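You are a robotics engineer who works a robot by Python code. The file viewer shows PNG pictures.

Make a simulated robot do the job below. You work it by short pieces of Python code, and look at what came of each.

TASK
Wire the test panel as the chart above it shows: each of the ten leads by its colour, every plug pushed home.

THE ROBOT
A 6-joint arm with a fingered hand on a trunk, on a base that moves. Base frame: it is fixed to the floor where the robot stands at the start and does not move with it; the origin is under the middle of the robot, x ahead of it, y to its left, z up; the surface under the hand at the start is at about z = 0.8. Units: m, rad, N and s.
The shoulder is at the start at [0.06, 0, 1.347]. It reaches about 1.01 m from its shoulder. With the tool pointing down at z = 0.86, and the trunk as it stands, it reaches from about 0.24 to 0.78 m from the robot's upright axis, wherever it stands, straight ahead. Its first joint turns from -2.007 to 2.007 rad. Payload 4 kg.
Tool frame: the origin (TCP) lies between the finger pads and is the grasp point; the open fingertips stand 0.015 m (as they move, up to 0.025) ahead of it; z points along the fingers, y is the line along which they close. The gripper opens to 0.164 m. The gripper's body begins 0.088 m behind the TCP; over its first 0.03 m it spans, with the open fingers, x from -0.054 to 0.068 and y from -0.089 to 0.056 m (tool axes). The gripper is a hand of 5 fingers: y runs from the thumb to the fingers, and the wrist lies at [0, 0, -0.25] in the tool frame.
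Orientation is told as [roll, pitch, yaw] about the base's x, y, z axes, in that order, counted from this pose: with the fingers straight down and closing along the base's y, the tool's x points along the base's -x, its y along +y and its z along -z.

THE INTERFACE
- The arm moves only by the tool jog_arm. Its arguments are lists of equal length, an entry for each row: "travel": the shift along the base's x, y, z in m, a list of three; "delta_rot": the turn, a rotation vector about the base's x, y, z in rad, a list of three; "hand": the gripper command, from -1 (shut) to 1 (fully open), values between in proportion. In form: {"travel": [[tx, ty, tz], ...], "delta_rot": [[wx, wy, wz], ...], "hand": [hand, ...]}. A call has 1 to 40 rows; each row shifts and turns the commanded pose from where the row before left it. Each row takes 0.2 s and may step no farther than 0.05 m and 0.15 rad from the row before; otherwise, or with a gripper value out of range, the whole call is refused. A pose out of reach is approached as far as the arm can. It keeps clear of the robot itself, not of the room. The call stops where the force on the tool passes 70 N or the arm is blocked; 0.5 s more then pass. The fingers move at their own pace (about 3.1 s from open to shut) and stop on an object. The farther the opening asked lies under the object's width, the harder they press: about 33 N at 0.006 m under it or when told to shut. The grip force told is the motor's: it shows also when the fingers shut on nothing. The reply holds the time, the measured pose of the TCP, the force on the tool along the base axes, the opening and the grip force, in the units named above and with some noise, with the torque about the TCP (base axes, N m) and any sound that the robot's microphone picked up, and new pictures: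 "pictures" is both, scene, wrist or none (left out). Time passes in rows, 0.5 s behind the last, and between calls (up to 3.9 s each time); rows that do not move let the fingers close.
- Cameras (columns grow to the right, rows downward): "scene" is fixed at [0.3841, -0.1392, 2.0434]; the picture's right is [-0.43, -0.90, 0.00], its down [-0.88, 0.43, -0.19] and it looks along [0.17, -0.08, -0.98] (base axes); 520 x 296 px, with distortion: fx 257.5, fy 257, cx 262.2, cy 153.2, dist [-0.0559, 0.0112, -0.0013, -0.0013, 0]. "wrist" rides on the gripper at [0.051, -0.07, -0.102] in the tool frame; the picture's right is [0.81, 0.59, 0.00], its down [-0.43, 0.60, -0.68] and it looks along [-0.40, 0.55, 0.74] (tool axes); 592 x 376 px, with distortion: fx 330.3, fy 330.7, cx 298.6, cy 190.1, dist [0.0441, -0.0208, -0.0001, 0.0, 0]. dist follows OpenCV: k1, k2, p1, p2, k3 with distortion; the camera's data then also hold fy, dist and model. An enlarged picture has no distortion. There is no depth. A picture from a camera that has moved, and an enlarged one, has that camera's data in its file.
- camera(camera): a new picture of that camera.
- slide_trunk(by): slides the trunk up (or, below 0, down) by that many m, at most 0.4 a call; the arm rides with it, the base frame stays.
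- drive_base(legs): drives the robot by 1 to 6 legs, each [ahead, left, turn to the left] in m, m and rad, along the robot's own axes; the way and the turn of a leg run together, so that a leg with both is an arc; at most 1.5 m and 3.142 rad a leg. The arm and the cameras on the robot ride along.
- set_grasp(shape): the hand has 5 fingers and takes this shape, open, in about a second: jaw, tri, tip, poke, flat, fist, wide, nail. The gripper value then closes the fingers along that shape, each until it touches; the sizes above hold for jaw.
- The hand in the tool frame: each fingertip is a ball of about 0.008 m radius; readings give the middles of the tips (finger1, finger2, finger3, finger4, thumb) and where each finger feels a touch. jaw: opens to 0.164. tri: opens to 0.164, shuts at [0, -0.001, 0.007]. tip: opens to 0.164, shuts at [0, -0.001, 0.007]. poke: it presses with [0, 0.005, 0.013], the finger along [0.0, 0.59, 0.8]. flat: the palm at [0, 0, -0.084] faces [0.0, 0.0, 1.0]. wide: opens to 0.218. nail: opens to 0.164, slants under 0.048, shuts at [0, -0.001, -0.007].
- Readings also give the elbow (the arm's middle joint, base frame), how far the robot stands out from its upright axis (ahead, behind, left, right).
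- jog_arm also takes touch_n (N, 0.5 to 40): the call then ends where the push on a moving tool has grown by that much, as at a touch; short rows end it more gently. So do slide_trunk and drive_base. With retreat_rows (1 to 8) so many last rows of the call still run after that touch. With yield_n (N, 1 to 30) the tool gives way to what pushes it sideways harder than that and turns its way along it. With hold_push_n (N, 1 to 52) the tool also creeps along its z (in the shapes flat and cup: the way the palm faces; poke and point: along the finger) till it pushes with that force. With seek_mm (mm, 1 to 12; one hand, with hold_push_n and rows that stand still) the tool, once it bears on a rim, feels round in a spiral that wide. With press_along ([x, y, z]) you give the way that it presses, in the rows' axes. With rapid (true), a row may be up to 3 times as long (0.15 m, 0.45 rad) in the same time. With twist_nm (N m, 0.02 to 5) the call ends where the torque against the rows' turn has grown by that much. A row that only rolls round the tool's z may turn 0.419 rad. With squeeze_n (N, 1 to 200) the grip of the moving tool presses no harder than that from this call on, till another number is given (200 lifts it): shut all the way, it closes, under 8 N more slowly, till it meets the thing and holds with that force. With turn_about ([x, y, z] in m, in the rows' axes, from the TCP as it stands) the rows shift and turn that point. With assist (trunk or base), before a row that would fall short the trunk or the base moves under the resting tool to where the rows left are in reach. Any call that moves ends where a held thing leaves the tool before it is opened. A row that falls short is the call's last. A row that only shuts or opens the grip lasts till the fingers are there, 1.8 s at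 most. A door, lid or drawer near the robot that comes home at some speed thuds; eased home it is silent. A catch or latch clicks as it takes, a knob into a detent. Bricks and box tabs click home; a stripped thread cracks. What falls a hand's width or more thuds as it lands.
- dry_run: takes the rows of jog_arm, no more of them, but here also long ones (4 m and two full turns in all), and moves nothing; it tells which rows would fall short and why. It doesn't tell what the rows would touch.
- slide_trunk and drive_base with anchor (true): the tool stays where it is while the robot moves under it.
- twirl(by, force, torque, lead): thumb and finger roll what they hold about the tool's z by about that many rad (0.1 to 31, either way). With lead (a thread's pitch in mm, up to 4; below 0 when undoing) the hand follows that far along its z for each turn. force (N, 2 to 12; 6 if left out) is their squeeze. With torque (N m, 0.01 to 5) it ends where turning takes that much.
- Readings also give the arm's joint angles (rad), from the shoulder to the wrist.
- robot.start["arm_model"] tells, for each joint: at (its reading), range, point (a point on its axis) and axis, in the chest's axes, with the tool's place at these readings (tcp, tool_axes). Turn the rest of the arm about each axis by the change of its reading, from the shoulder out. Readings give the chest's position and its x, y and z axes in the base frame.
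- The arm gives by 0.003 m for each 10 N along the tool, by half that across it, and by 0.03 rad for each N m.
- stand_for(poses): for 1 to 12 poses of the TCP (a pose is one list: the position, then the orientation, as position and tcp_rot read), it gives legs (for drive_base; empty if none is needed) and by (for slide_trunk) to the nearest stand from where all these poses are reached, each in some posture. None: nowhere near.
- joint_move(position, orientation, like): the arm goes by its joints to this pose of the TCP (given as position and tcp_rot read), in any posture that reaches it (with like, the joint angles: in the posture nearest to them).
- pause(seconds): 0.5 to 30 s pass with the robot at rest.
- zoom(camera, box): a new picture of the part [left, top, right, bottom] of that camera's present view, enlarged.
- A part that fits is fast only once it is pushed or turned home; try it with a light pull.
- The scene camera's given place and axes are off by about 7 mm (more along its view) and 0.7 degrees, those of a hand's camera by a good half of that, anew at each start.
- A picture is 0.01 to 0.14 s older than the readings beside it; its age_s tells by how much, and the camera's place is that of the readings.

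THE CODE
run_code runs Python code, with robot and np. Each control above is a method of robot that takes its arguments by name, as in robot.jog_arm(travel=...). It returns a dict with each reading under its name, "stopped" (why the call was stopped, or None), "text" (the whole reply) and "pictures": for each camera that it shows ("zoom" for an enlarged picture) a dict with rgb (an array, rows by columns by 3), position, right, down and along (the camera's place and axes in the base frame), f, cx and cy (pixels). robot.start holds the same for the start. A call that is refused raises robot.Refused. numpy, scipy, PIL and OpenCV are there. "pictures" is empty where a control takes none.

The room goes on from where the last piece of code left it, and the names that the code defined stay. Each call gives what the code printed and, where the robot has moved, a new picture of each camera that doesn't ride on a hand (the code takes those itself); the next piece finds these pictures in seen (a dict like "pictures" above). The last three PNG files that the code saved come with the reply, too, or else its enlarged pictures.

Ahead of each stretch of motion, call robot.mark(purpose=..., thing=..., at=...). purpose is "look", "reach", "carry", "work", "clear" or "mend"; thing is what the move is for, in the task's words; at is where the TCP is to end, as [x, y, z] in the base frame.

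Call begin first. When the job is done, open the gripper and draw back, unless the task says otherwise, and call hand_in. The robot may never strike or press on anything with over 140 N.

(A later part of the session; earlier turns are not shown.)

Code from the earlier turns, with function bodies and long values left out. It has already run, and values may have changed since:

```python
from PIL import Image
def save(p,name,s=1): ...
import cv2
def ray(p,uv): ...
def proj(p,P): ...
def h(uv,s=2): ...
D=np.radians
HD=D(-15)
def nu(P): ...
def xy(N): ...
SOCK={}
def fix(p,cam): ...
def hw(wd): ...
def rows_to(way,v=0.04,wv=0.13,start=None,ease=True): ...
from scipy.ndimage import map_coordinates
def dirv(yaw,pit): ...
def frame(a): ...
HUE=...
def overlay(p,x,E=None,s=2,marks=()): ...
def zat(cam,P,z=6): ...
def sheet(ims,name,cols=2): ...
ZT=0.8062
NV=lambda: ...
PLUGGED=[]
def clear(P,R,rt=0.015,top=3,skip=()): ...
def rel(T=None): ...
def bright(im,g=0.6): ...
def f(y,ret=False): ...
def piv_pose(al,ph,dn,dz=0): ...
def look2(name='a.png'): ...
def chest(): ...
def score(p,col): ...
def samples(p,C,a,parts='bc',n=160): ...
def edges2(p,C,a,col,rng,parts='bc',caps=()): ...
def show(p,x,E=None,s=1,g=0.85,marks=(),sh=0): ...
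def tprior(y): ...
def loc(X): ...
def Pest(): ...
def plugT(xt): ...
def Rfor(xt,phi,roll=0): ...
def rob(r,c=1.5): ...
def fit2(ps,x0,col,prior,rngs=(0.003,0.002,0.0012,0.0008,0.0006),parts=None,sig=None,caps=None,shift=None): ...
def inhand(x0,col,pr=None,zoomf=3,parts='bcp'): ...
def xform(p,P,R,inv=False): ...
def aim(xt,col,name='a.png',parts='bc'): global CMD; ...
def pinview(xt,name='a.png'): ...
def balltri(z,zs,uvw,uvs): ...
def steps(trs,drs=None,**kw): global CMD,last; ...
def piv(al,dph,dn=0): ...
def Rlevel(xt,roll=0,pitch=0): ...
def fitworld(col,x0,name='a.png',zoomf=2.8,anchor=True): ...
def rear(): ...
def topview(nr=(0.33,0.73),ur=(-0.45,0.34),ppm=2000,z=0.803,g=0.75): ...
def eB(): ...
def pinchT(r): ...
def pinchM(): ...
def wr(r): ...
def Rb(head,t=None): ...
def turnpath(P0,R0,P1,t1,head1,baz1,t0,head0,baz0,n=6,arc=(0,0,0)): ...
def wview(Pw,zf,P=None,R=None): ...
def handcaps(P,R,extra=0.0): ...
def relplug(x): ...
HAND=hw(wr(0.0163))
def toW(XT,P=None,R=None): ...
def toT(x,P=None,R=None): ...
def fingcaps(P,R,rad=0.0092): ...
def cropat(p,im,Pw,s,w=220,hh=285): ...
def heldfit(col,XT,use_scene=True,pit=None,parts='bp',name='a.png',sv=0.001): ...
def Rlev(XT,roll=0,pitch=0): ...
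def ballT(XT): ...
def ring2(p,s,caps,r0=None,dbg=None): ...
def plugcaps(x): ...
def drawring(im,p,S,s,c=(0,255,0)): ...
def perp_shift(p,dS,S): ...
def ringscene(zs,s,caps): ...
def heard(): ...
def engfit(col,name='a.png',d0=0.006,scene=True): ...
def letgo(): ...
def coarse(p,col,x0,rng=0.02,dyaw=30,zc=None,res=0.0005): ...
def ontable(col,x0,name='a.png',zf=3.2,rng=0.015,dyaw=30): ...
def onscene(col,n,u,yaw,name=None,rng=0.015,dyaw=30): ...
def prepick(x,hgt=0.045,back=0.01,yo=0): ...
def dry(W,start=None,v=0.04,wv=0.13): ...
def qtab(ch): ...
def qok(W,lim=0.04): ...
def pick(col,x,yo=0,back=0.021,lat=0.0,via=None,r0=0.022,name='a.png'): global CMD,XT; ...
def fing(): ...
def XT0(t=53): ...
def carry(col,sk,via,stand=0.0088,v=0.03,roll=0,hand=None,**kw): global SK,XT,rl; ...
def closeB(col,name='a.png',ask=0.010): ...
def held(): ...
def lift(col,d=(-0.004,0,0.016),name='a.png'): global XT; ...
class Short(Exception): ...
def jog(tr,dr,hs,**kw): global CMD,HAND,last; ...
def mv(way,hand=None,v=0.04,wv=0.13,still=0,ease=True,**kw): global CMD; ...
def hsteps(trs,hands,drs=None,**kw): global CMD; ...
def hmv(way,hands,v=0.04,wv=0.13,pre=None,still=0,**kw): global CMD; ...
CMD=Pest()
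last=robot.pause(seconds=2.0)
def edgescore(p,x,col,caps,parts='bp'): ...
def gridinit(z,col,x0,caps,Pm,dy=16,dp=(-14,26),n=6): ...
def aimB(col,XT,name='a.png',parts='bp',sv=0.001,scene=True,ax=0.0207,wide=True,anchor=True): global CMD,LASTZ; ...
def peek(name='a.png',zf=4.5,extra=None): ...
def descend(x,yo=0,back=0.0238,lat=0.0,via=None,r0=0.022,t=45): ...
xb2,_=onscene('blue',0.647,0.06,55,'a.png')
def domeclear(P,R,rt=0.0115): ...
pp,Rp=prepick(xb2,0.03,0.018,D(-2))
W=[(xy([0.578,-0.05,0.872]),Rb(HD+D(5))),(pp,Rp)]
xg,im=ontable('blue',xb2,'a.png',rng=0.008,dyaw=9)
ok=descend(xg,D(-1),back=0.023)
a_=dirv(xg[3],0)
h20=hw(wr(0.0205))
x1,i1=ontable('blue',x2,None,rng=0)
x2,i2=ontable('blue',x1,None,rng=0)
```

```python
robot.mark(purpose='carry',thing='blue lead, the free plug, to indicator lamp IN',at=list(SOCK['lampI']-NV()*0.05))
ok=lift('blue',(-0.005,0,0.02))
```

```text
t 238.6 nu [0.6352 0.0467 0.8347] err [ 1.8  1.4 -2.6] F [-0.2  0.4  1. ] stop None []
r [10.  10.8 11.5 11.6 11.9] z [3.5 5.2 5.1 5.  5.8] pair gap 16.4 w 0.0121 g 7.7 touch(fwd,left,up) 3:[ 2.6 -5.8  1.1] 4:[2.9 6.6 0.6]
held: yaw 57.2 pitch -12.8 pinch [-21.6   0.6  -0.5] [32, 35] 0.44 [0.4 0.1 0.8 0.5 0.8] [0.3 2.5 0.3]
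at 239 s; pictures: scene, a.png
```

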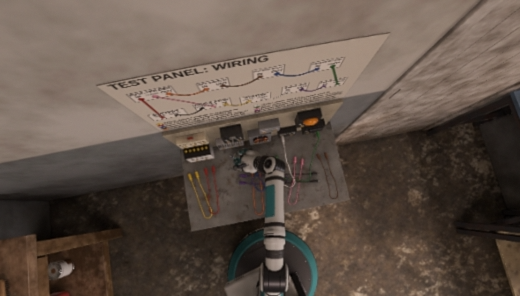

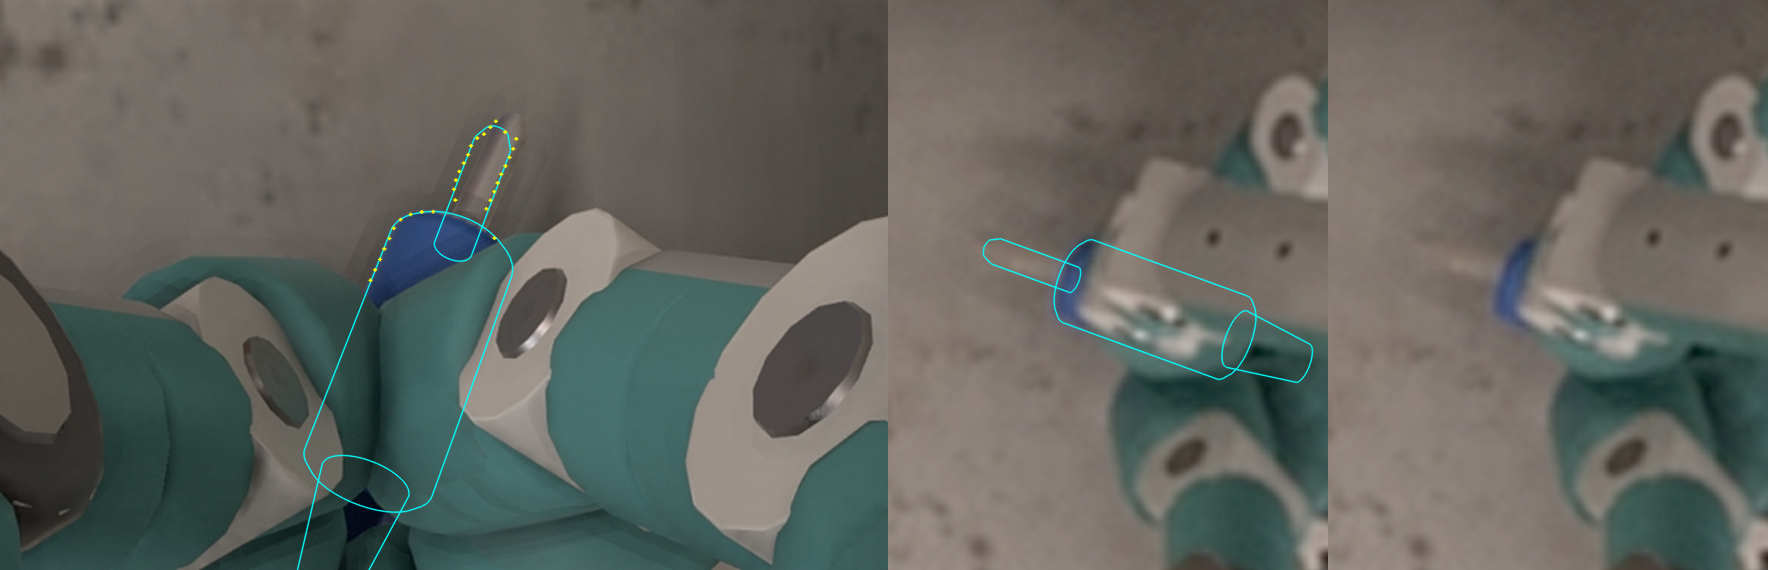

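```python
XT=XT0(51)
SK='lampI'; Ri=Rlev(XT,D(-12)); tg=SOCK[SK]-NV()*0.014-Ri@ballT(XT)
W=[(xy([0.615,0.04,0.88]),Rb(HD+D(48))),(xy([0.595,-0.02,0.97]),Rb(HD+D(25),48)),(xy([0.595,-0.15,1.01]),Rb(HD+D(4),51)),(tg-NV()*0.018,Ri),(tg,Ri)]
print(min(clear(P,R,0.012,1,skip=('dome',))[0] for P,R in rows_to(W,0.02,0.1,start=CMD)[2]))
mv(W,hand=-1.0,v=0.028,wv=0.1); fing()
if held(): XT,rl=aimB('blue',XT)
```

```text
(20.7, 'fins', 'f2.2')
t 242.3 nu [ 0.6308 -0.2463  1.0086] err [ 1.5 -0.6 -2.1] F [0.3 0.3 0.7] stop None []
r [10.  10.8 11.5 11.6 11. ] z [3.5 5.2 5.1 5.  6.4] pair gap 16.4 w 0.0108 g 7.7 touch(fwd,left,up) 3:[ 2.6 -4.8  0.6] 4:[2.7 4.9 1.3]
cands [(np.float64(38.5), [0.7, 4.5]), (np.float64(38.5), [0.7, 4.5]), (np.float64(38.5), [0.7, 4.6]), (np.float64(38.3), [0.8, 4.7]), (np.float64(38.2), [0.9, 4.7])]
ring [-0.2 -1.5  0.9] 96 scene [ 0.1  0.2 -0. ] 0.92 | ball rel [-12.3   0.2  -1.7] yaw 0.2 pitch 4.3 pinch [-21.2   1.2   3.5] [36, 45] 0.22 [0.2 0.3 0.5 0.5 0.9] sh [ 0.1 -0.3  0.1]
at 243 s; pictures: scene, a.png
```

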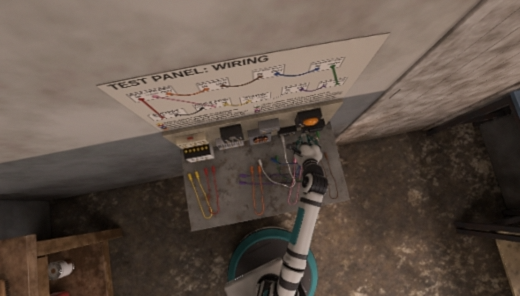

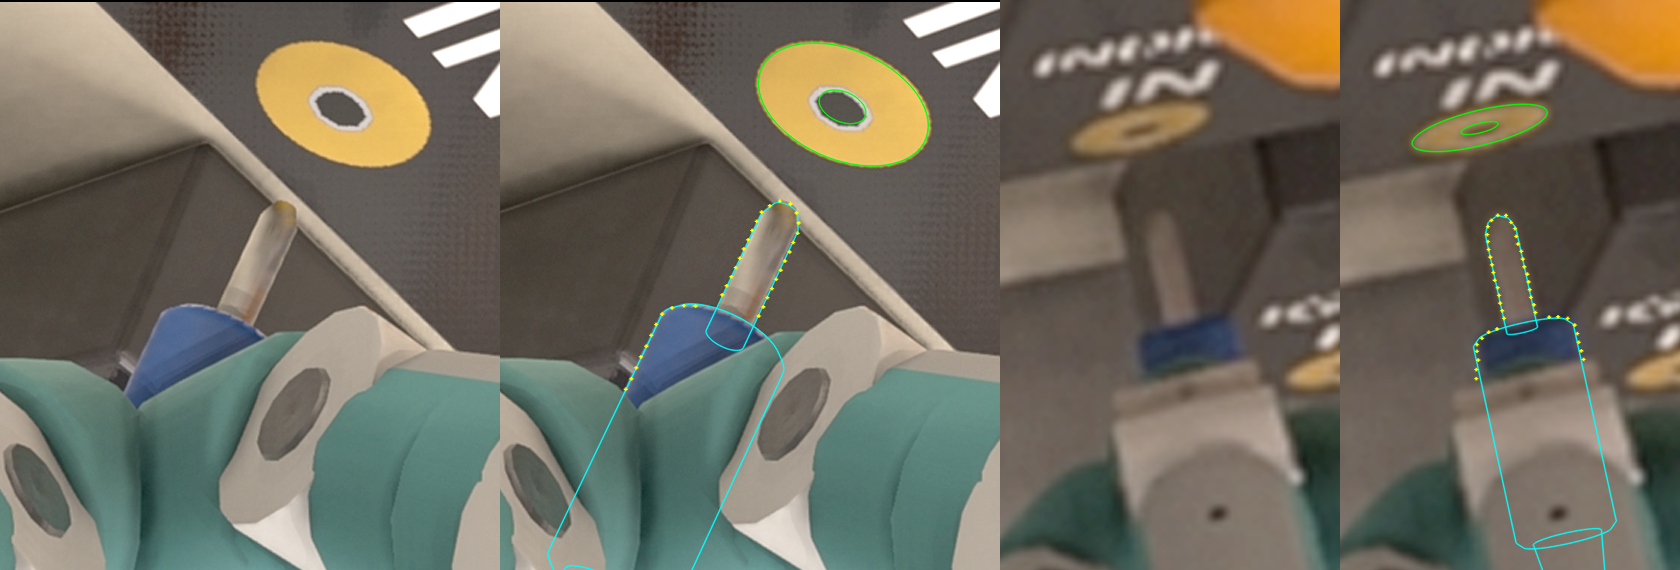

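```python
def feed(roll=0,pitch=0,start=0.0045,end=0.0045,dz=0.0,du=0.0,tn=2.5):
    Ri=Rlev(XT,roll,pitch); t0=SOCK[SK]+xy([-start,du,dz])-Ri@ballT(XT)
    tr,dr,ps=rows_to([(t0,Ri)],0.004,0.04,start=CMD,ease=False); n=int(round((start+end)/0.0012)); tr+=[NV()*(start+end)/n]*n; dr+=[[0,0,0]]*n
    hsteps(tr,[HAND]*len(tr),dr,touch_n=tn); fing(); print('ball',np.round(nu(CMD[0]+CMD[1]@ballT(XT)-SOCK[SK])*1000,1))
robot.mark(purpose='work',thing='blue lead, the free plug, into indicator lamp IN',at=list(CMD[0]+NV()*0.025))
feed(D(-12),D(0.5))
g,x=engfit('blue','a.png',0.009)
```

```text
t 245.1 nu [ 0.6444 -0.2462  1.0154] F [-0.9 -0.  -0.8] stop stopped in row 10: the force on the tool changed by as much  []
r [10.  10.8 11.5 10.8 11. ] z [3.5 5.2 5.1 4.8 6.4] pair gap 15.8 w 0.0108 g 8.0 touch(fwd,left,up) 3:[ 2.7 -4.6  0. ] 4:[ 2.9  5.8 -0.5]
ball [ 1.3 -1.6  1.9]
gap 10.2 yaw 1.5 pitch 1.1 pinch rel [-43.9   0.6   4.6] ring [-0.4 -1.2  0.6] 85 [11, 10] [0.2 0.5 0.7 1.3 1.8]
at 245 s; pictures: scene, a.png
```

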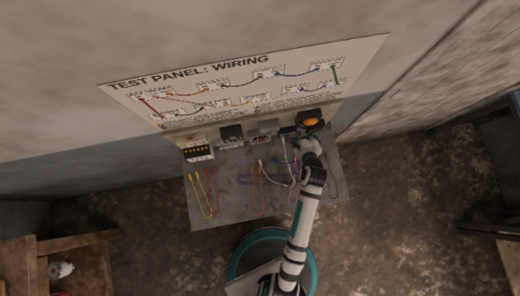

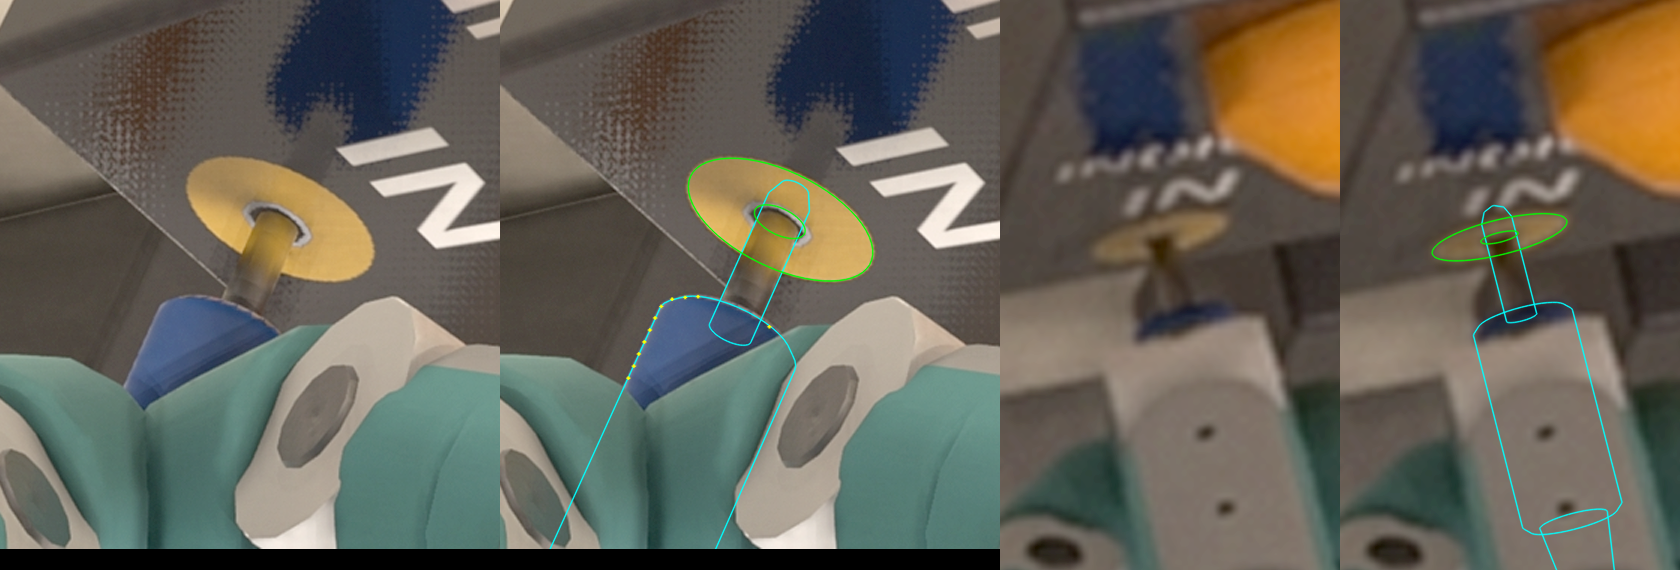

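```python
mv([(CMD[0]+xy([0.004,0,-0.0015]),CMD[1]),(CMD[0]+xy([0.009,0,-0.0015]),CMD[1])],v=0.0015,ease=False,touch_n=8); fing()
g,x=engfit('blue','a.png',0.006)
```

```text
t 249.1 nu [ 0.6496 -0.2456  1.0134] err [-3.8  0.5 -0.5] F [-6.6 -0.7 -0.5] stop None []
r [10.  10.5 11.5 10.8 11. ] z [3.5 5.4 5.1 4.8 6.4] pair gap 15.8 w 0.0108 g 8.3 touch(fwd,left,up) 3:[ 2.9 -5.  -0.1] 4:[ 3.   5.1 -1.8]
gap 3.4 yaw 0.6 pitch 0.7 pinch rel [-38.    0.4   3.5] ring [-1.1 -0.5 -0.3] 58 [9, 6] [0.2 0.4 0.6 1.6 2.3]
at 249 s; pictures: scene, a.png
```

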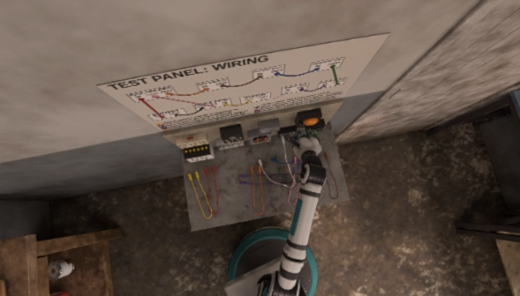

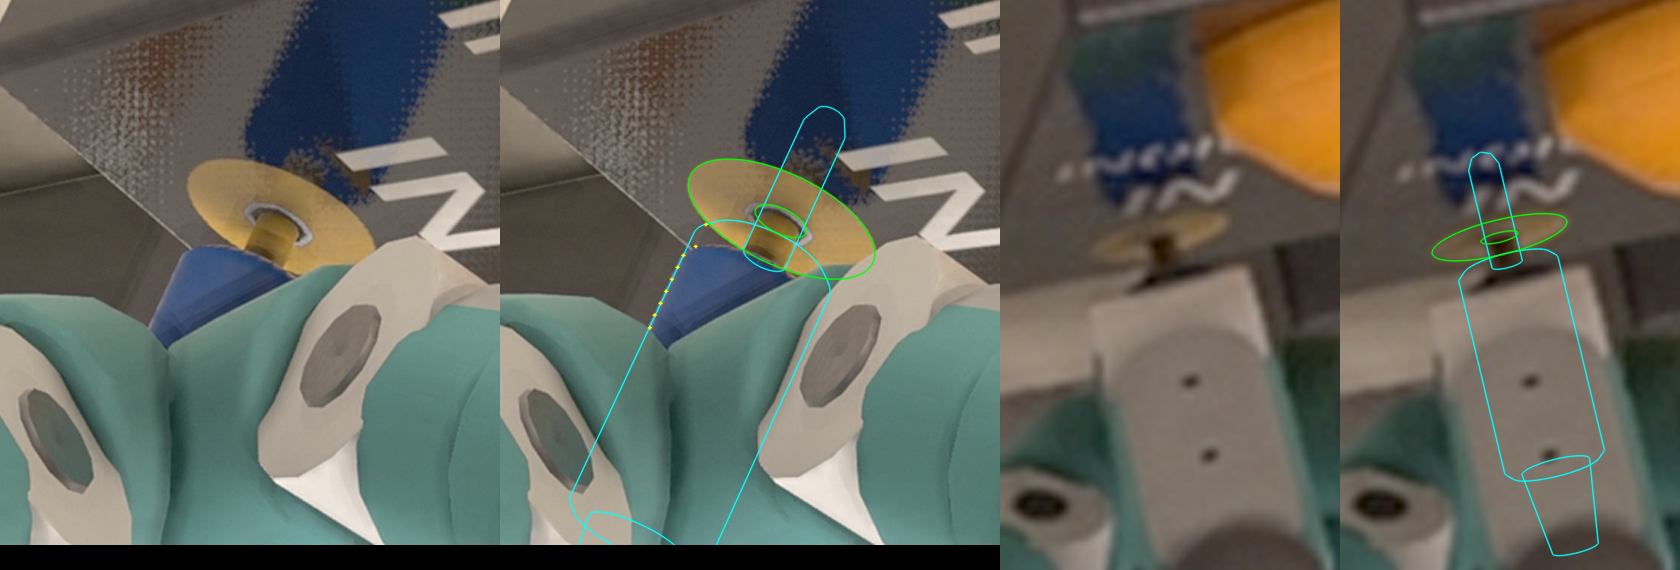

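```python
def home(col,d=0.0115,dz=-0.001,name='a.png'):
    mv([(CMD[0]+xy([d,0,dz]),CMD[1])],v=0.002,ease=False,touch_n=14); fing(); sn=bool(heard())
    if sn:
        F=-nu(last['contact_force'])[0]; mv([(CMD[0]-NV()*(F*0.00045+0.0045),CMD[1])],v=0.003,ease=False); fing()
    engfit(col,name,0.0005); return sn
sn=home('blue')
```

```text
t 253.0 nu [ 0.6573 -0.2455  1.0138] err [-7.6  0.7  0.9] F [-17.7   0.3   1.1] stop None ['heard: snap']
r [ 9.9 10.5 12.4 12.7 10.8] z [4.3 5.4 5.7 4.8 4.5] pair gap 17.1 w 0.0108 g 7.7 touch(fwd,left,up) 3:[ 3.4 -5.4 -3.3] 4:[ 3.3  4.6 -3.7]
t 254.3 nu [ 0.6537 -0.2447  1.0125] err [ 1.3  1.4 -0.5] F [ 2.8 -0.6  2.8] stop None []
r [10.4  9.  10.7 10.7 10.8] z [4.1 4.8 5.3 5.1 4.5] pair gap 14.7 w 0.0104 g 8.0 touch(fwd,left,up) 3:[ 3.1 -6.3  1.2]
gap 0.7 yaw -1.6 pitch 2.5 pinch rel [-33.8   2.9   1.6] ring [-1.  -1.2  0.3] 36 [11, 7] [0.2 0.4 0.5 1.6 2.3]
at 255 s; pictures: scene, a.png
```

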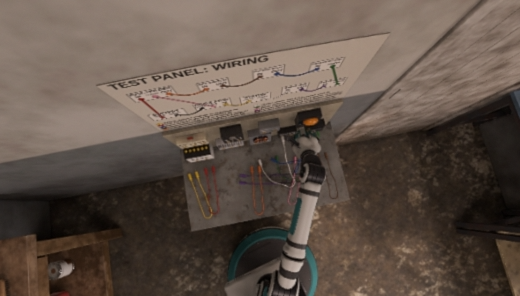

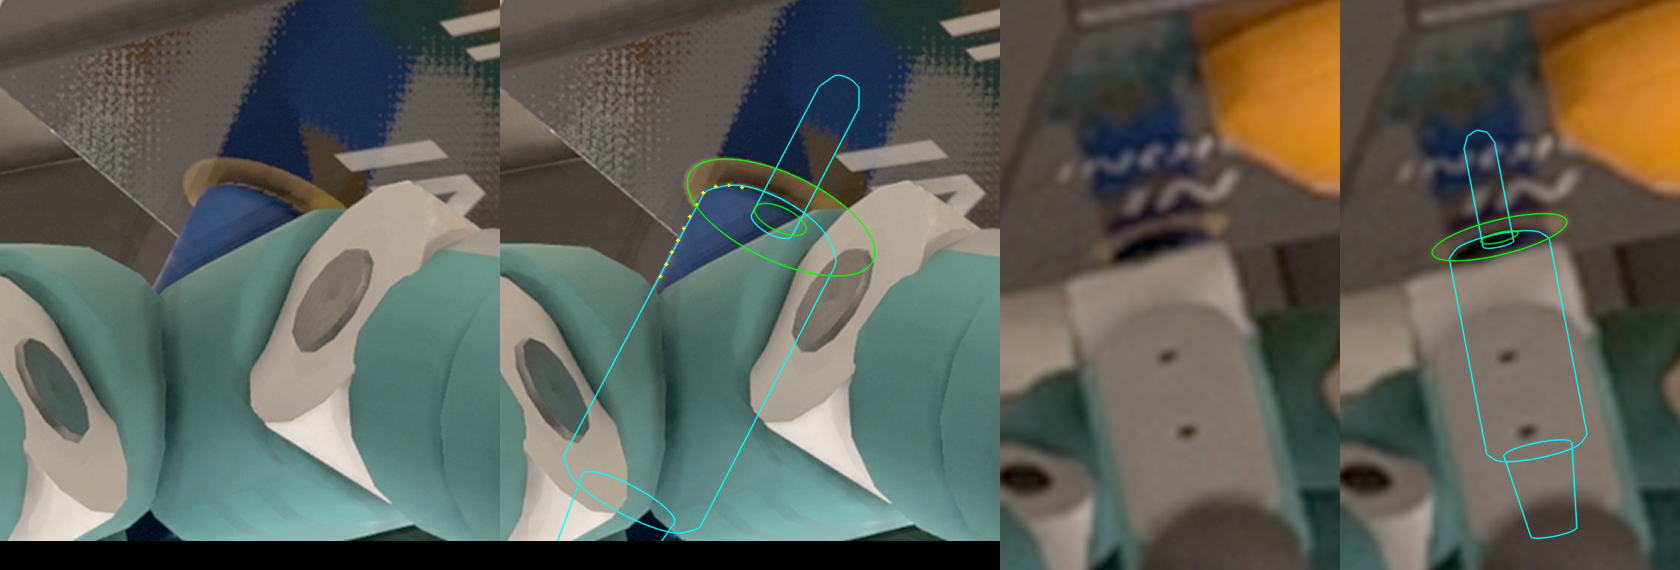

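```python
PLUGGED.append('lampI')
Image.fromarray(topview((0.36,0.73),(-0.32,0.12),2800)).save('a.png')
```

```text
at 255 s; pictures: a.png
```

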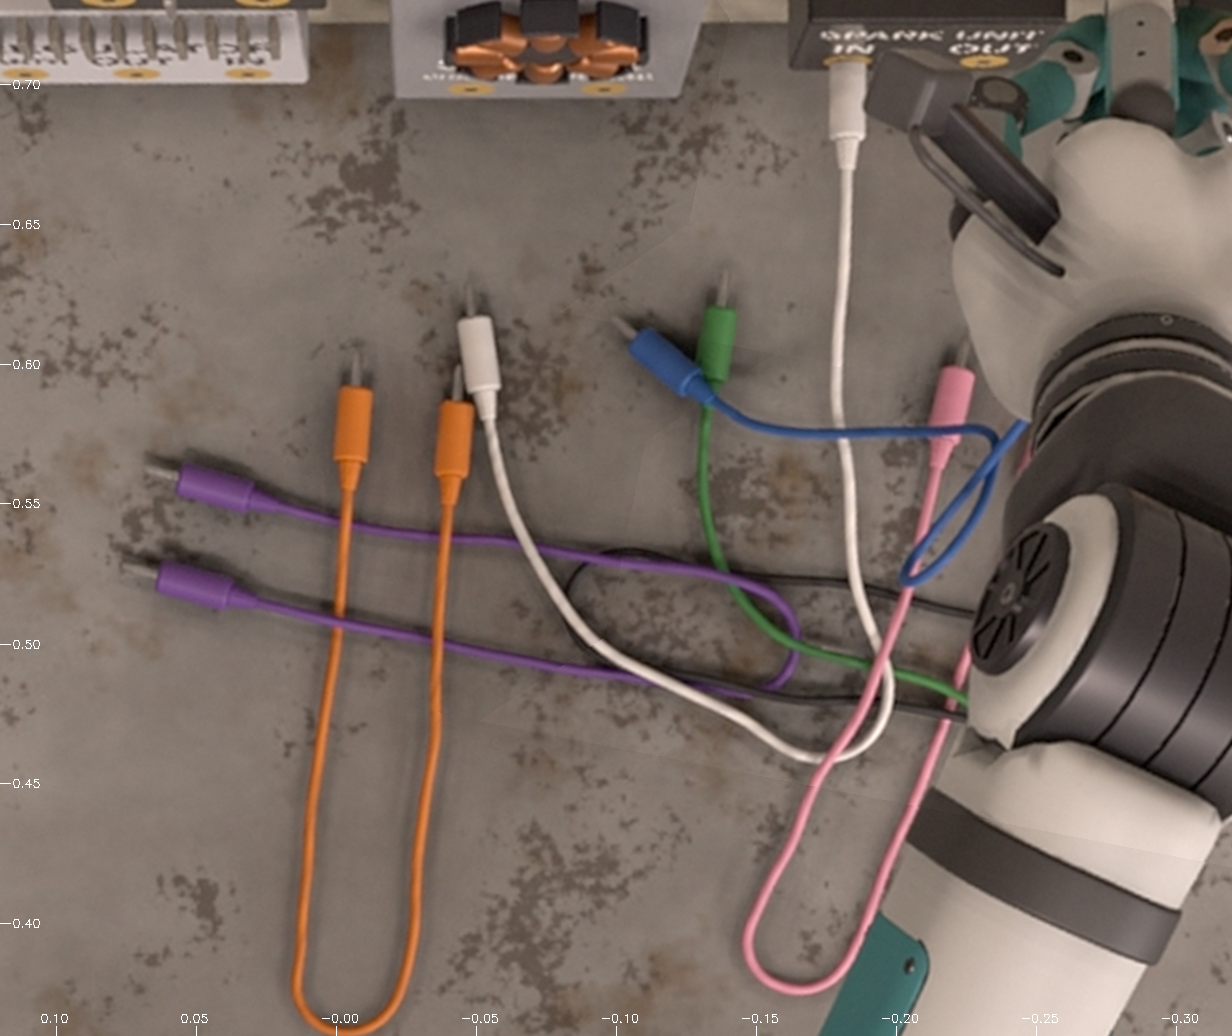

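```python
def letgo(): return [(-NV()*0.001,hw(0.022)),(-NV()*0.004+[0,0,0.003],hw(0.028)),(-NV()*0.007+[0,0,0.010],hw(0.03))]
xb1,_=onscene('blue',0.60,-0.116,55,None,rng=0.006,dyaw=9)
pp,Rp=prepick(xb1,0.05,0.005,D(-15))
P1=CMD[0]+xy([-0.04,0.01,0.03])
robot.mark(purpose='clear',thing='blue lead, plug in indicator lamp IN',at=list(P1))
hmv([(P1,CMD[1])],[hw(0.036)],v=0.02,pre=letgo())
robot.mark(purpose='reach',thing='blue lead, second plug',at=list(pp-[0,0,0.04]))
hmv([(xy([0.59,-0.14,1.01]),Rb(HD+D(8),47)),(xy([0.585,-0.115,0.93]),Rb(HD+D(25))),(pp,Rp)],[hw(0.06)],v=0.03,wv=0.12,still=2)
w=robot.camera(camera='wrist')['pictures']['wrist']; save(w,'b.png',2)
xg,im=ontable('blue',xb1,'a.png',zf=2.6,rng=0.025,dyaw=36)
```

```text
blue nu [ 0.6009 -0.1166  0.8066] yaw 49.7 [65] 0.35 [0.2 0.1 0.4 0.5 1.7]
t 257.1 nu [ 0.6139 -0.2355  1.0413] err [ 1.4  0.6 -1.6] F [-0.5  0.4  0.3] stop None [] q [0.707, 0.183, 0.0, 1.206, 0.26, 0.942, 1.262]
t 259.6 nu [ 0.59   -0.132   0.8724] err [-0.2  0.3 -1.8] F [-0.1 -0.3 -0.8] stop None [] q [0.744, 0.227, 0.0, 1.543, 0.785, 1.098, 0.513]
blue nu [ 0.6005 -0.1174  0.8072] d [-0.5 -0.8  0.6] yaw 54.6 pitch -4.0 [59] 0.56 [0.2 0.1 0.4 0.5 1.6]
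at 260 s; pictures: scene, b.png, a.png
```

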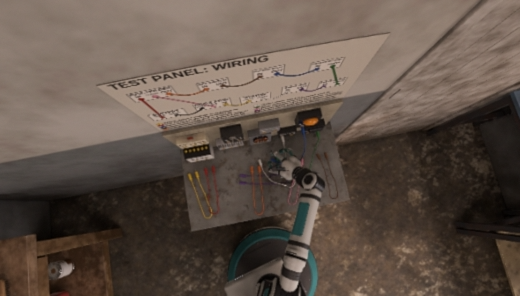

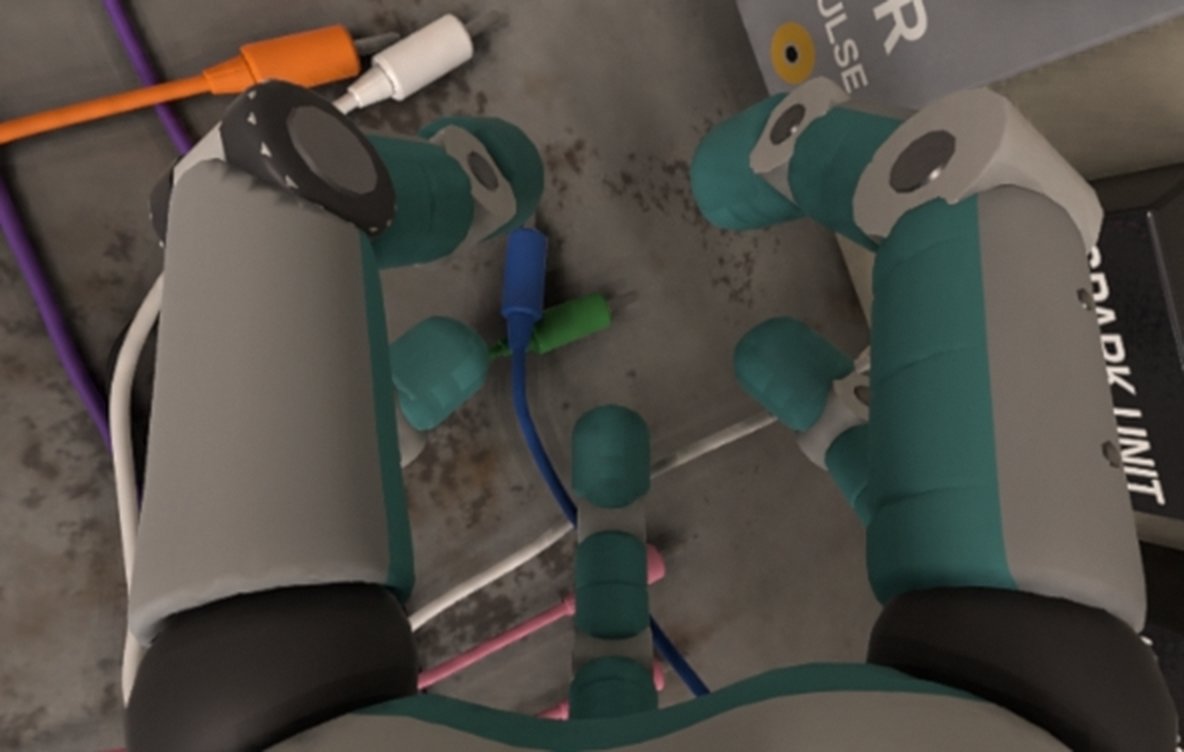

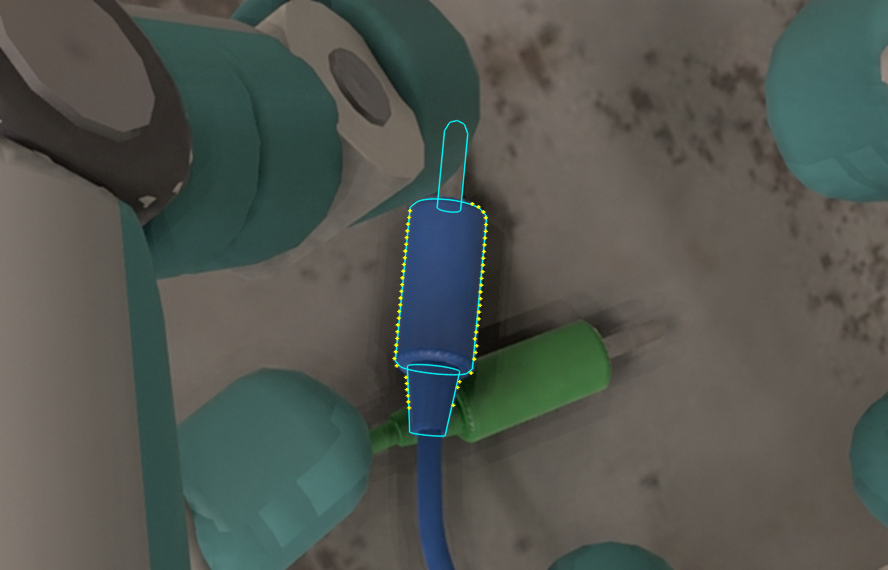

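```python
sc0=fix(robot.camera(camera='scene')['pictures']['scene'],'scene')['position']
z=wview(xy([0.58,-0.15,0.81]),3.0); S=score(z,'blue'); 
for n_,u_ in [(0.5865,-0.134),(0.5805,-0.1435),(0.578,-0.151),(0.576,-0.16),(0.575,-0.17)]:
    G=xy([n_,u_,0.803]); hs=np.arange(0.800,0.83,0.0003); X=G+(sc0-G)*((hs-0.803)/(sc0[2]-0.803))[:,None]; uv=proj(z,X)
    v=map_coordinates(S,[uv[:,1],uv[:,0]],order=1); k=v>0.6*v.max(); print(n_,u_,'z',hs[k].min().round(4),hs[k].max().round(4),np.round(nu(X[k].mean(0)),4))
save(z,'a.png',2)
```

```text
0.5865 -0.134 z 0.8102 0.8297 [ 0.5841 -0.1326  0.8199]
0.5805 -0.1435 z 0.8225 0.8297 [ 0.5773 -0.1414  0.8261]
0.578 -0.151 z 0.8204 0.8297 [ 0.575  -0.1489  0.825 ]
0.576 -0.16 z 0.8267 0.8297 [ 0.5726 -0.1574  0.8282]
0.575 -0.17 z 0.8294 0.8297 [ 0.5714 -0.167   0.8295]
at 260 s; pictures: a.png
```

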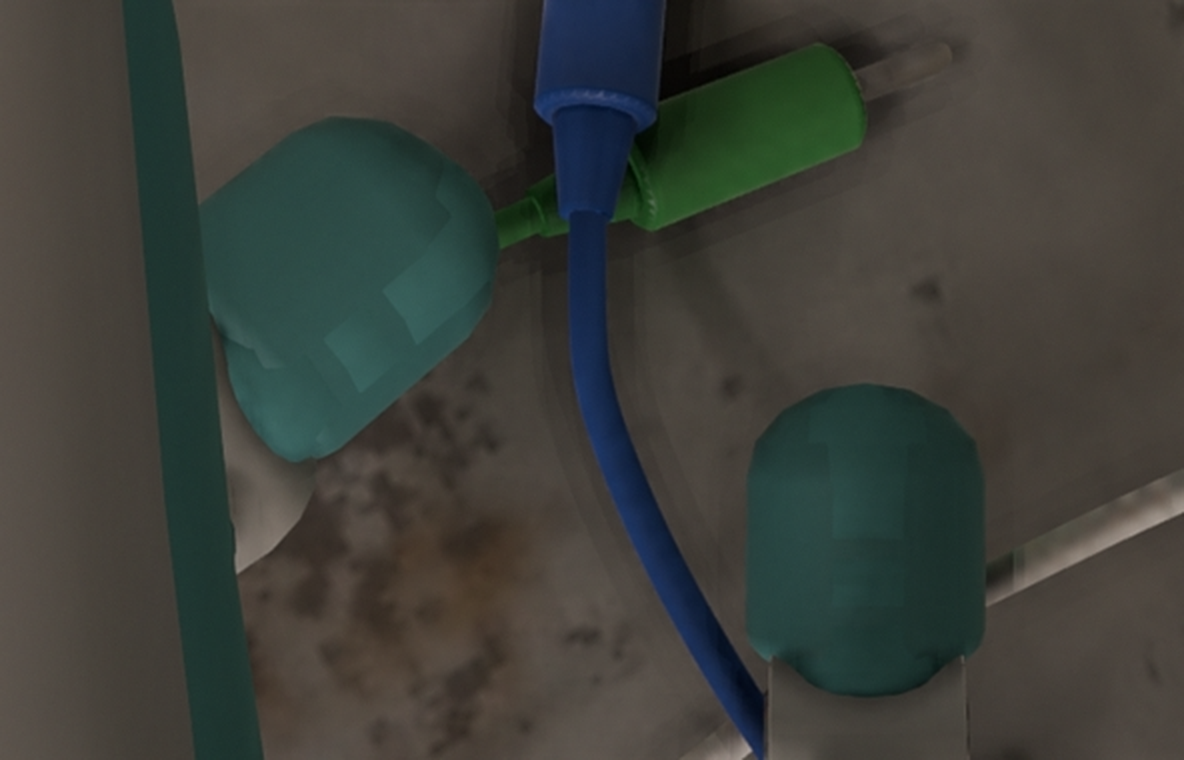

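```python
z=wview(xg[:3]-dirv(xg[3],0)*0.004,4.0); caps=fingcaps(*CMD)
def nose(y):
    a=dirv(*y[3:5]); return np.array([(min(y[2]+a[2]*0.012-0.0059*np.cos(y[4]),y[2]+a[2]*0.0255-0.0015)-(ZT-0.0059))/0.0004])
for p0 in (-5,-15,-25):
    x0=xg.copy(); x0[4]=D(p0); x0[2]=ZT-0.0125*np.sin(x0[4])
    x,E,q=fit2([z],x0,'blue',nose,rngs=(0.002,0.0012,0.0008,0.0006),caps=[caps],sig=[0.0001]); print(np.round(nu(x[:3]),4),np.round(np.degrees([x[3]-HD,x[4]]),1),q['n'],q['med'],q['sd'],'cone end',np.round(nu(x[:3]-dirv(*x[3:5])*0.0225),4))
Image.fromarray(show(z,x,E[0],2,None)).save('a.png'); xfree=x
def width_at(p,col,uv,dirn,half=22):
    S=cv2.GaussianBlur(cv2.cvtColor(p['rgb'].astype(np.float32)/255,cv2.COLOR_RGB2LAB),(0,0),0.6)[...,1:]@HUE[col]; d=np.array(dirn,float); d/=np.linalg.norm(d); nn=np.array([-d[1],d[0]]); t=np.arange(-half,half,0.1)
    v=np.mean([map_coordinates(S,[(uv+d*k)[1]+nn[1]*t,(uv+d*k)[0]+nn[0]*t],order=1) for k in range(-3,4)],0); bg=(v[:30].mean()+v[-30:].mean())/2; k=v>bg+0.35*(v.max()-bg)
    return (t[k].max()-t[k].min()),uv+nn*(t[k].max()+t[k].min())/2
z3=wview(xy([0.58,-0.15,0.81]),3.0)
for uv,dn in [((588,250),(0,1)),((588,320),(0,1)),((598,400),(0.2,1)),((630,500),(0.42,1)),((682,600),(0.55,1)),((735,690),(0.6,1))]:
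    wd,c=width_at(z3,'blue',h(uv),dn); d=ray(z3,c)[0]; print(uv,round(wd,1),[np.round(nu(z3['position']+d*z3['f']*dia/wd),4) for dia in (0.0036,)])
wd,c=width_at(z3,'green',h((515,222)),(1,-0.45),16); d=ray(z3,c)[0]; print('green',wd,'dia if at z .8055',wd/z3['f']*((0.8055-z3['position'][2])/d[2]))
```

```text
[ 0.5998 -0.1172  0.8094] [ 51.8 -13. ] [57] 0.29 [0.2 0.1 0.6 1.  2.8] cone end [ 0.5863 -0.1345  0.8145]
[ 0.5998 -0.1172  0.8094] [ 51.9 -13. ] [57] 0.29 [0.2 0.1 0.6 1.  2.8] cone end [ 0.5863 -0.1345  0.8145]
[ 0.5996 -0.1171  0.8102] [ 50.1 -18. ] [59] 0.22 [0.2 0.1 0.7 0.6 1.7] cone end [ 0.5859 -0.1335  0.8172]
(588, 250) 19.9 [array([ 0.5816, -0.1355,  0.8264])]
(588, 320) 19.6 [array([ 0.5791, -0.1415,  0.8242])]
(598, 400) 19.9 [array([ 0.5756, -0.1476,  0.8276])]
(630, 500) 19.8 [array([ 0.574 , -0.157 ,  0.8286])]
(682, 600) 20.1 [array([ 0.5725, -0.166 ,  0.8336])]
(735, 690) 19.8 [array([ 0.5729, -0.1761,  0.8335])]
green 18.89999999999993 dia if at z .8055 0.003770863633267272
at 260 s; pictures: a.png
```

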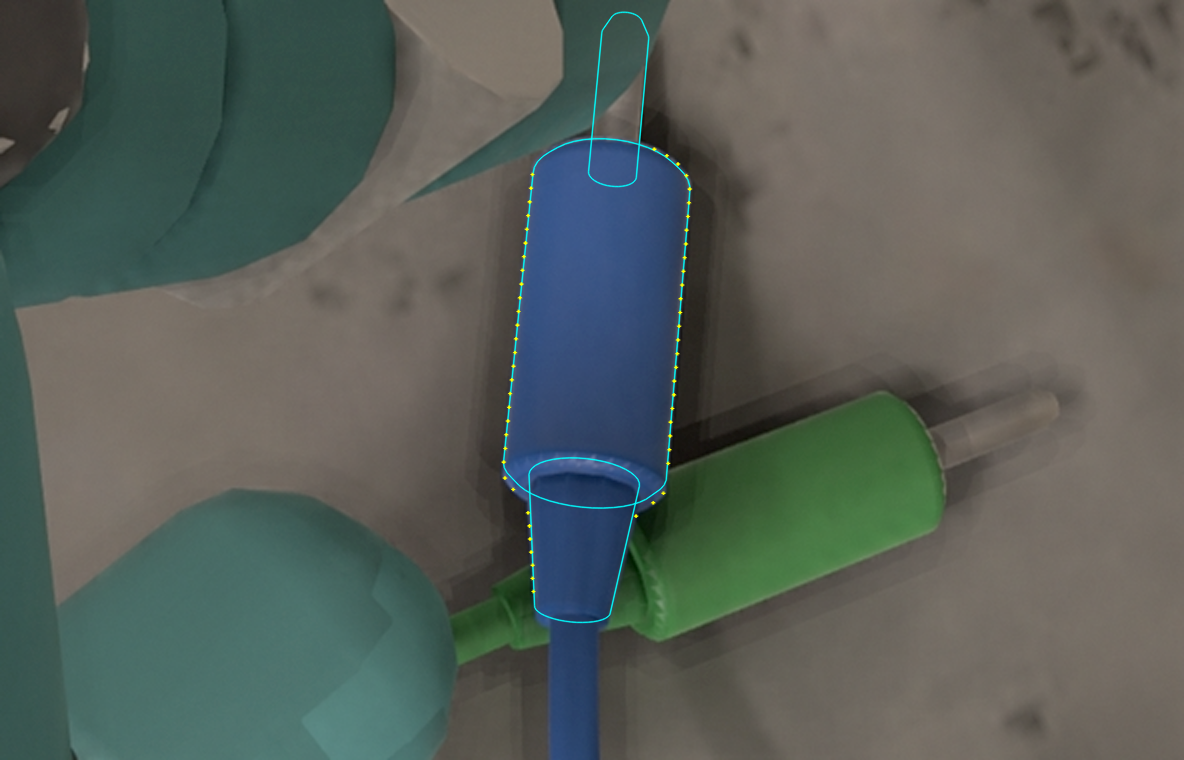

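```python
xb=xfree.copy(); a3=dirv(*xb[3:5]); cone=xb[:3]-a3*0.0205; Rp=Rb(HD+D(51),37); ah=dirv(HD+D(51),0)
pp=cone-ah*0.0025; pp[2]=cone[2]-0.002; tcp=pp-Rp@pinchT(0.0205); print(nu(cone),nu(tcp),clear(tcp,Rp,0.0205))
robot.mark(purpose='reach',thing='blue lead, second plug',at=list(tcp))
hmv([(tcp+[0,0,0.02],Rp),(tcp+[0,0,0.010],Rp)],[hw(0.04),hw(0.03),h20],v=0.012,wv=0.08,still=1); fing()
z=wview(xb[:3],3.5); x,E,q=fit2([z],xb,'blue',nose,rngs=(0.002,0.0012,0.0008,0.0006),caps=[fingcaps(*CMD)],sig=[0.0001]); print(np.round(nu(x[:3]),4),np.round(np.degrees([x[3]-HD,x[4]]),1),q['n'],q['med'],q['sd'])
d=CMD[0]+CMD[1]@pinchM()-(x[:3]-dirv(*x[3:5])*0.0205); print('pinch rel cone',np.round(np.array([d@ah,d@frame(ah)[0],d[2]])*1000,1)); Image.fromarray(show(z,x,E[0],1.5,None)).save('a.png')
```

```text
[ 0.5871 -0.132   0.8166] [ 0.5912 -0.127   0.8301] [(5.5, 'table', 'f3.0'), (20.8, 'plug_spaI', 'f2.2'), (57.7, 'spa', 'f2.2')]
t 261.4 nu [ 0.5913 -0.1267  0.8395] err [ 0.1  0.3 -0.6] F [ 0.1 -0.3  0.4] stop None [] q [0.717, 0.375, 0.0, 1.365, 0.654, 1.304, 0.379]
r [21.4 21.2 19.9 21.1 20.1] z [7.2 6.5 6.9 7.3 6.5] pair gap 24.9 w 0.0248 g 0.1 touch(fwd,left,up) 
[ 0.6    -0.1153  0.8089] [ 62.  -11.7] [37] 0.21 [0.2 0.1 0.6 1.2 3. ]
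pinch rel cone [-3.5  3.7 11.4]
at 261 s; pictures: scene, a.png
```

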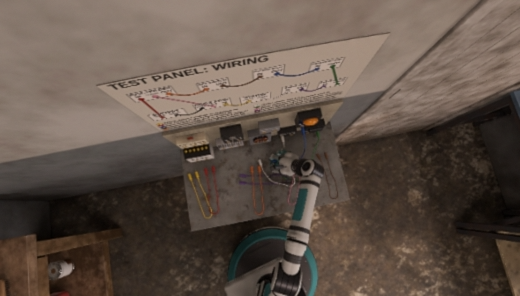

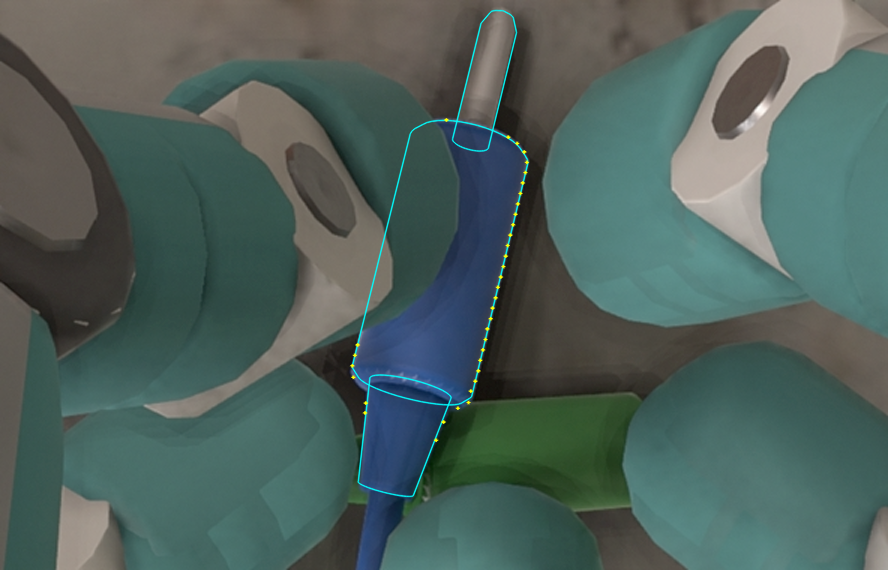

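```python
xb=x.copy(); ah=dirv(HD+D(62),0); ce=xb[:3]-dirv(*xb[3:5])*0.0225; Rp=Rb(HD+D(58),38)
pp=ce-ah*0.018; pp[2]=0.8122; tcp=pp-Rp@pinchT(0.0205)
robot.mark(purpose='carry',thing='blue lead, second plug: lift it off the green plug by its cord',at=list(tcp+dirv(HD+D(55),0)*0.05))
hmv([(tcp+[0,0,0.010],Rp),(tcp,Rp)],[h20],v=0.008,wv=0.06); fing()
z=wview(ce,2.5); i1=bright(overlay(z,None,None,1.5),0.8)
hsteps([[0,0,-0.0015],[0,0,0]],[-1,-1],squeeze_n=5); fing()
z=wview(ce,2.5); sheet([i1,bright(overlay(z,None,None,1.5),0.8)],'a.png')
```

```text
t 262.8 nu [ 0.5864 -0.1441  0.8286] err [ 0.5 -0.9  0.7] F [-1.2  0.1  1.4] stop None [] q [0.759, 0.447, 0.0, 1.297, 0.672, 1.4, 0.248]
r [21.4 21.2 19.9 21.1 20.1] z [7.2 6.5 6.9 7.3 6.5] pair gap 24.9 w 0.0249 g 0.0 touch(fwd,left,up) 
t 263.8 nu [ 0.5859 -0.1432  0.8263] F [-0.6 -0.1 -0.4] stop None []
r [12.6 12.9 14.2 13.5 12.1] z [8.1 8.  7.3 8.1 6.9] pair gap 17.7 w 0.0057 g 0.0 touch(fwd,left,up)
at 264 s; pictures: scene, a.png
```

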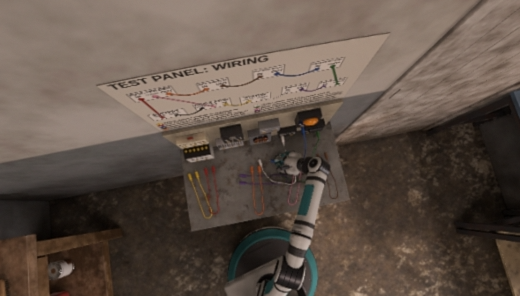

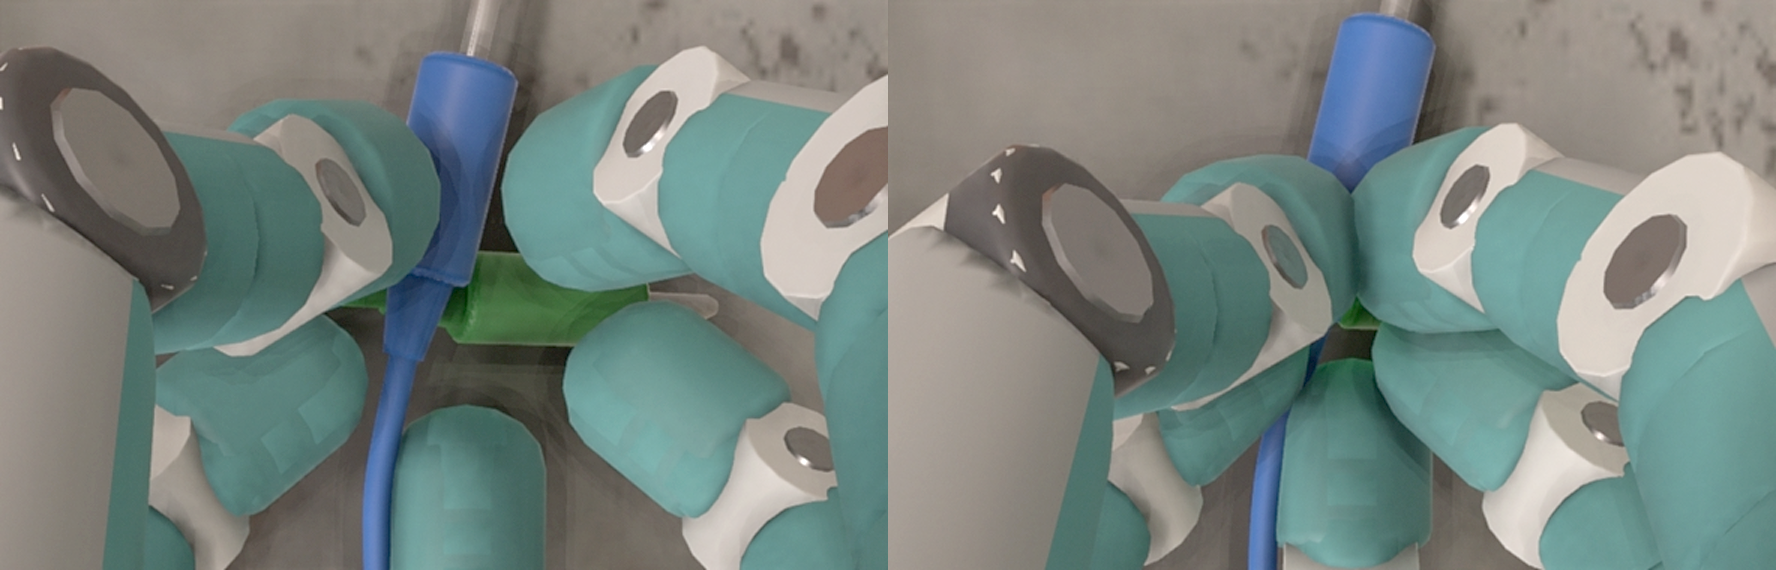

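```python
Pm=CMD[0]+CMD[1]@pinchM(); R1=Rb(HD+D(55),45); t1=Pm+[0,0,0.014]+dirv(HD+D(55),0)*0.004-R1@pinchM()
mv([(t1,R1)],v=0.008,wv=0.06); fing()
z=wview(ce+[0,0,0.01],2.2); Image.fromarray(bright(overlay(z,None,None,1.5),0.8)).save('a.png')
```

```text
t 267.2 nu [ 0.5879 -0.1417  0.8405] err [ 0.4 -0.3 -0.1] F [-0.3 -0.1  0.4] stop None []
r [ 9.4  8.1 10.3  9.2  7.7] z [10.5 10.8 11.9 10.8 10.4] pair gap 11.6 w 0.0 g 4.5 touch(fwd,left,up)
at 267 s; pictures: scene, a.png
```

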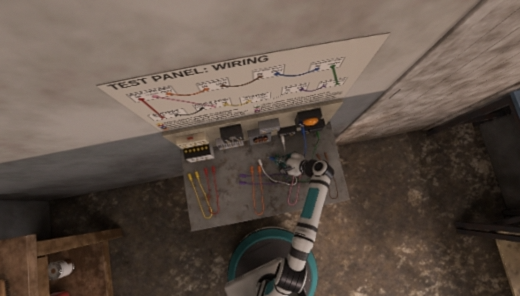

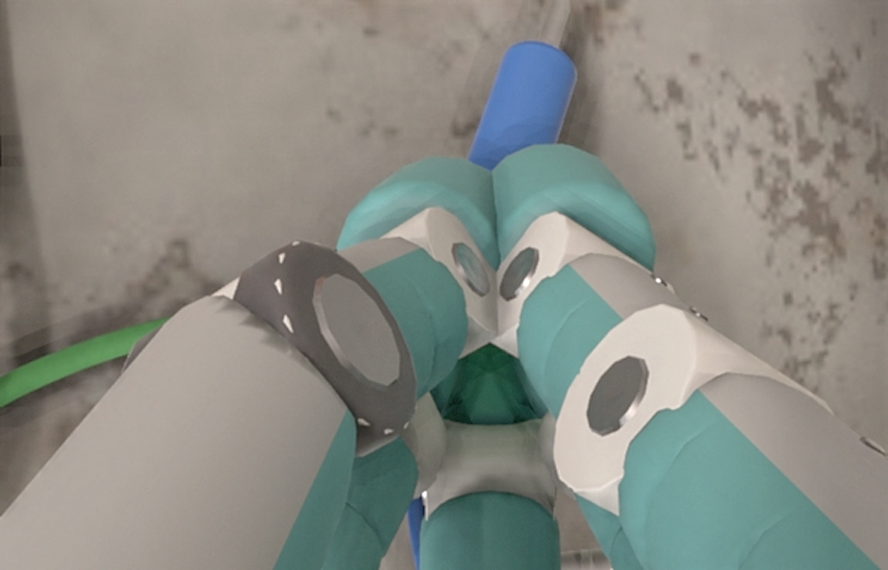

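```python
z=wview(xb[:3],2.6); zs=zat('scene',xb[:3],6)
i1=show(z,xb,None,1.5); i2=cropat(zs,show(zs,xb,None,5),xb[:3],5,330)
Image.fromarray(np.hstack([i1[:570],i2])).save('a.png'); w=robot.camera(camera='wrist')['pictures']['wrist']; save(w,'b.png',2); print(last['text'])
```

```text
time_s: 267.2
position: [0.5334, -0.2836, 0.841]
tcp_rot: [-0.304, 0.74, -2.863]
contact_force: [-0.3, 0.0, 0.4]
ft_torque: [-0.03, 0.0, -0.02]
width: 0.0
grasp_force: 4.5
shape: jaw
fingertips: [[0.0087, -0.0035, 0.0105], [0.0043, 0.0069, 0.0108], [-0.0057, 0.0086, 0.0119], [-0.0089, -0.0025, 0.0108], [-0.0002, -0.0077, 0.0104]]
joint angles: [0.794, 0.424, 0.0, 1.351, 0.806, 1.382, 0.213]
elbow: [0.1155, -0.1125, 1.0644]
joints allow a turn about the tool's z of: [2.793, -3.142]
trunk travel left (down, up): [-0.285, 0.705]
robot x, y, heading: [-0.0741, 0.016, -0.0]
stands out: [0.63, 0.336, 0.308, 0.481]
chest position: [-0.0704, 0.0165, 0.7565]
chest axes: [[1.0, 0.0, -0.0012], [0.0, 1.0, 0.0006], [0.0012, -0.0006, 1.0]]
at 271 s; pictures: a.png, b.png
```

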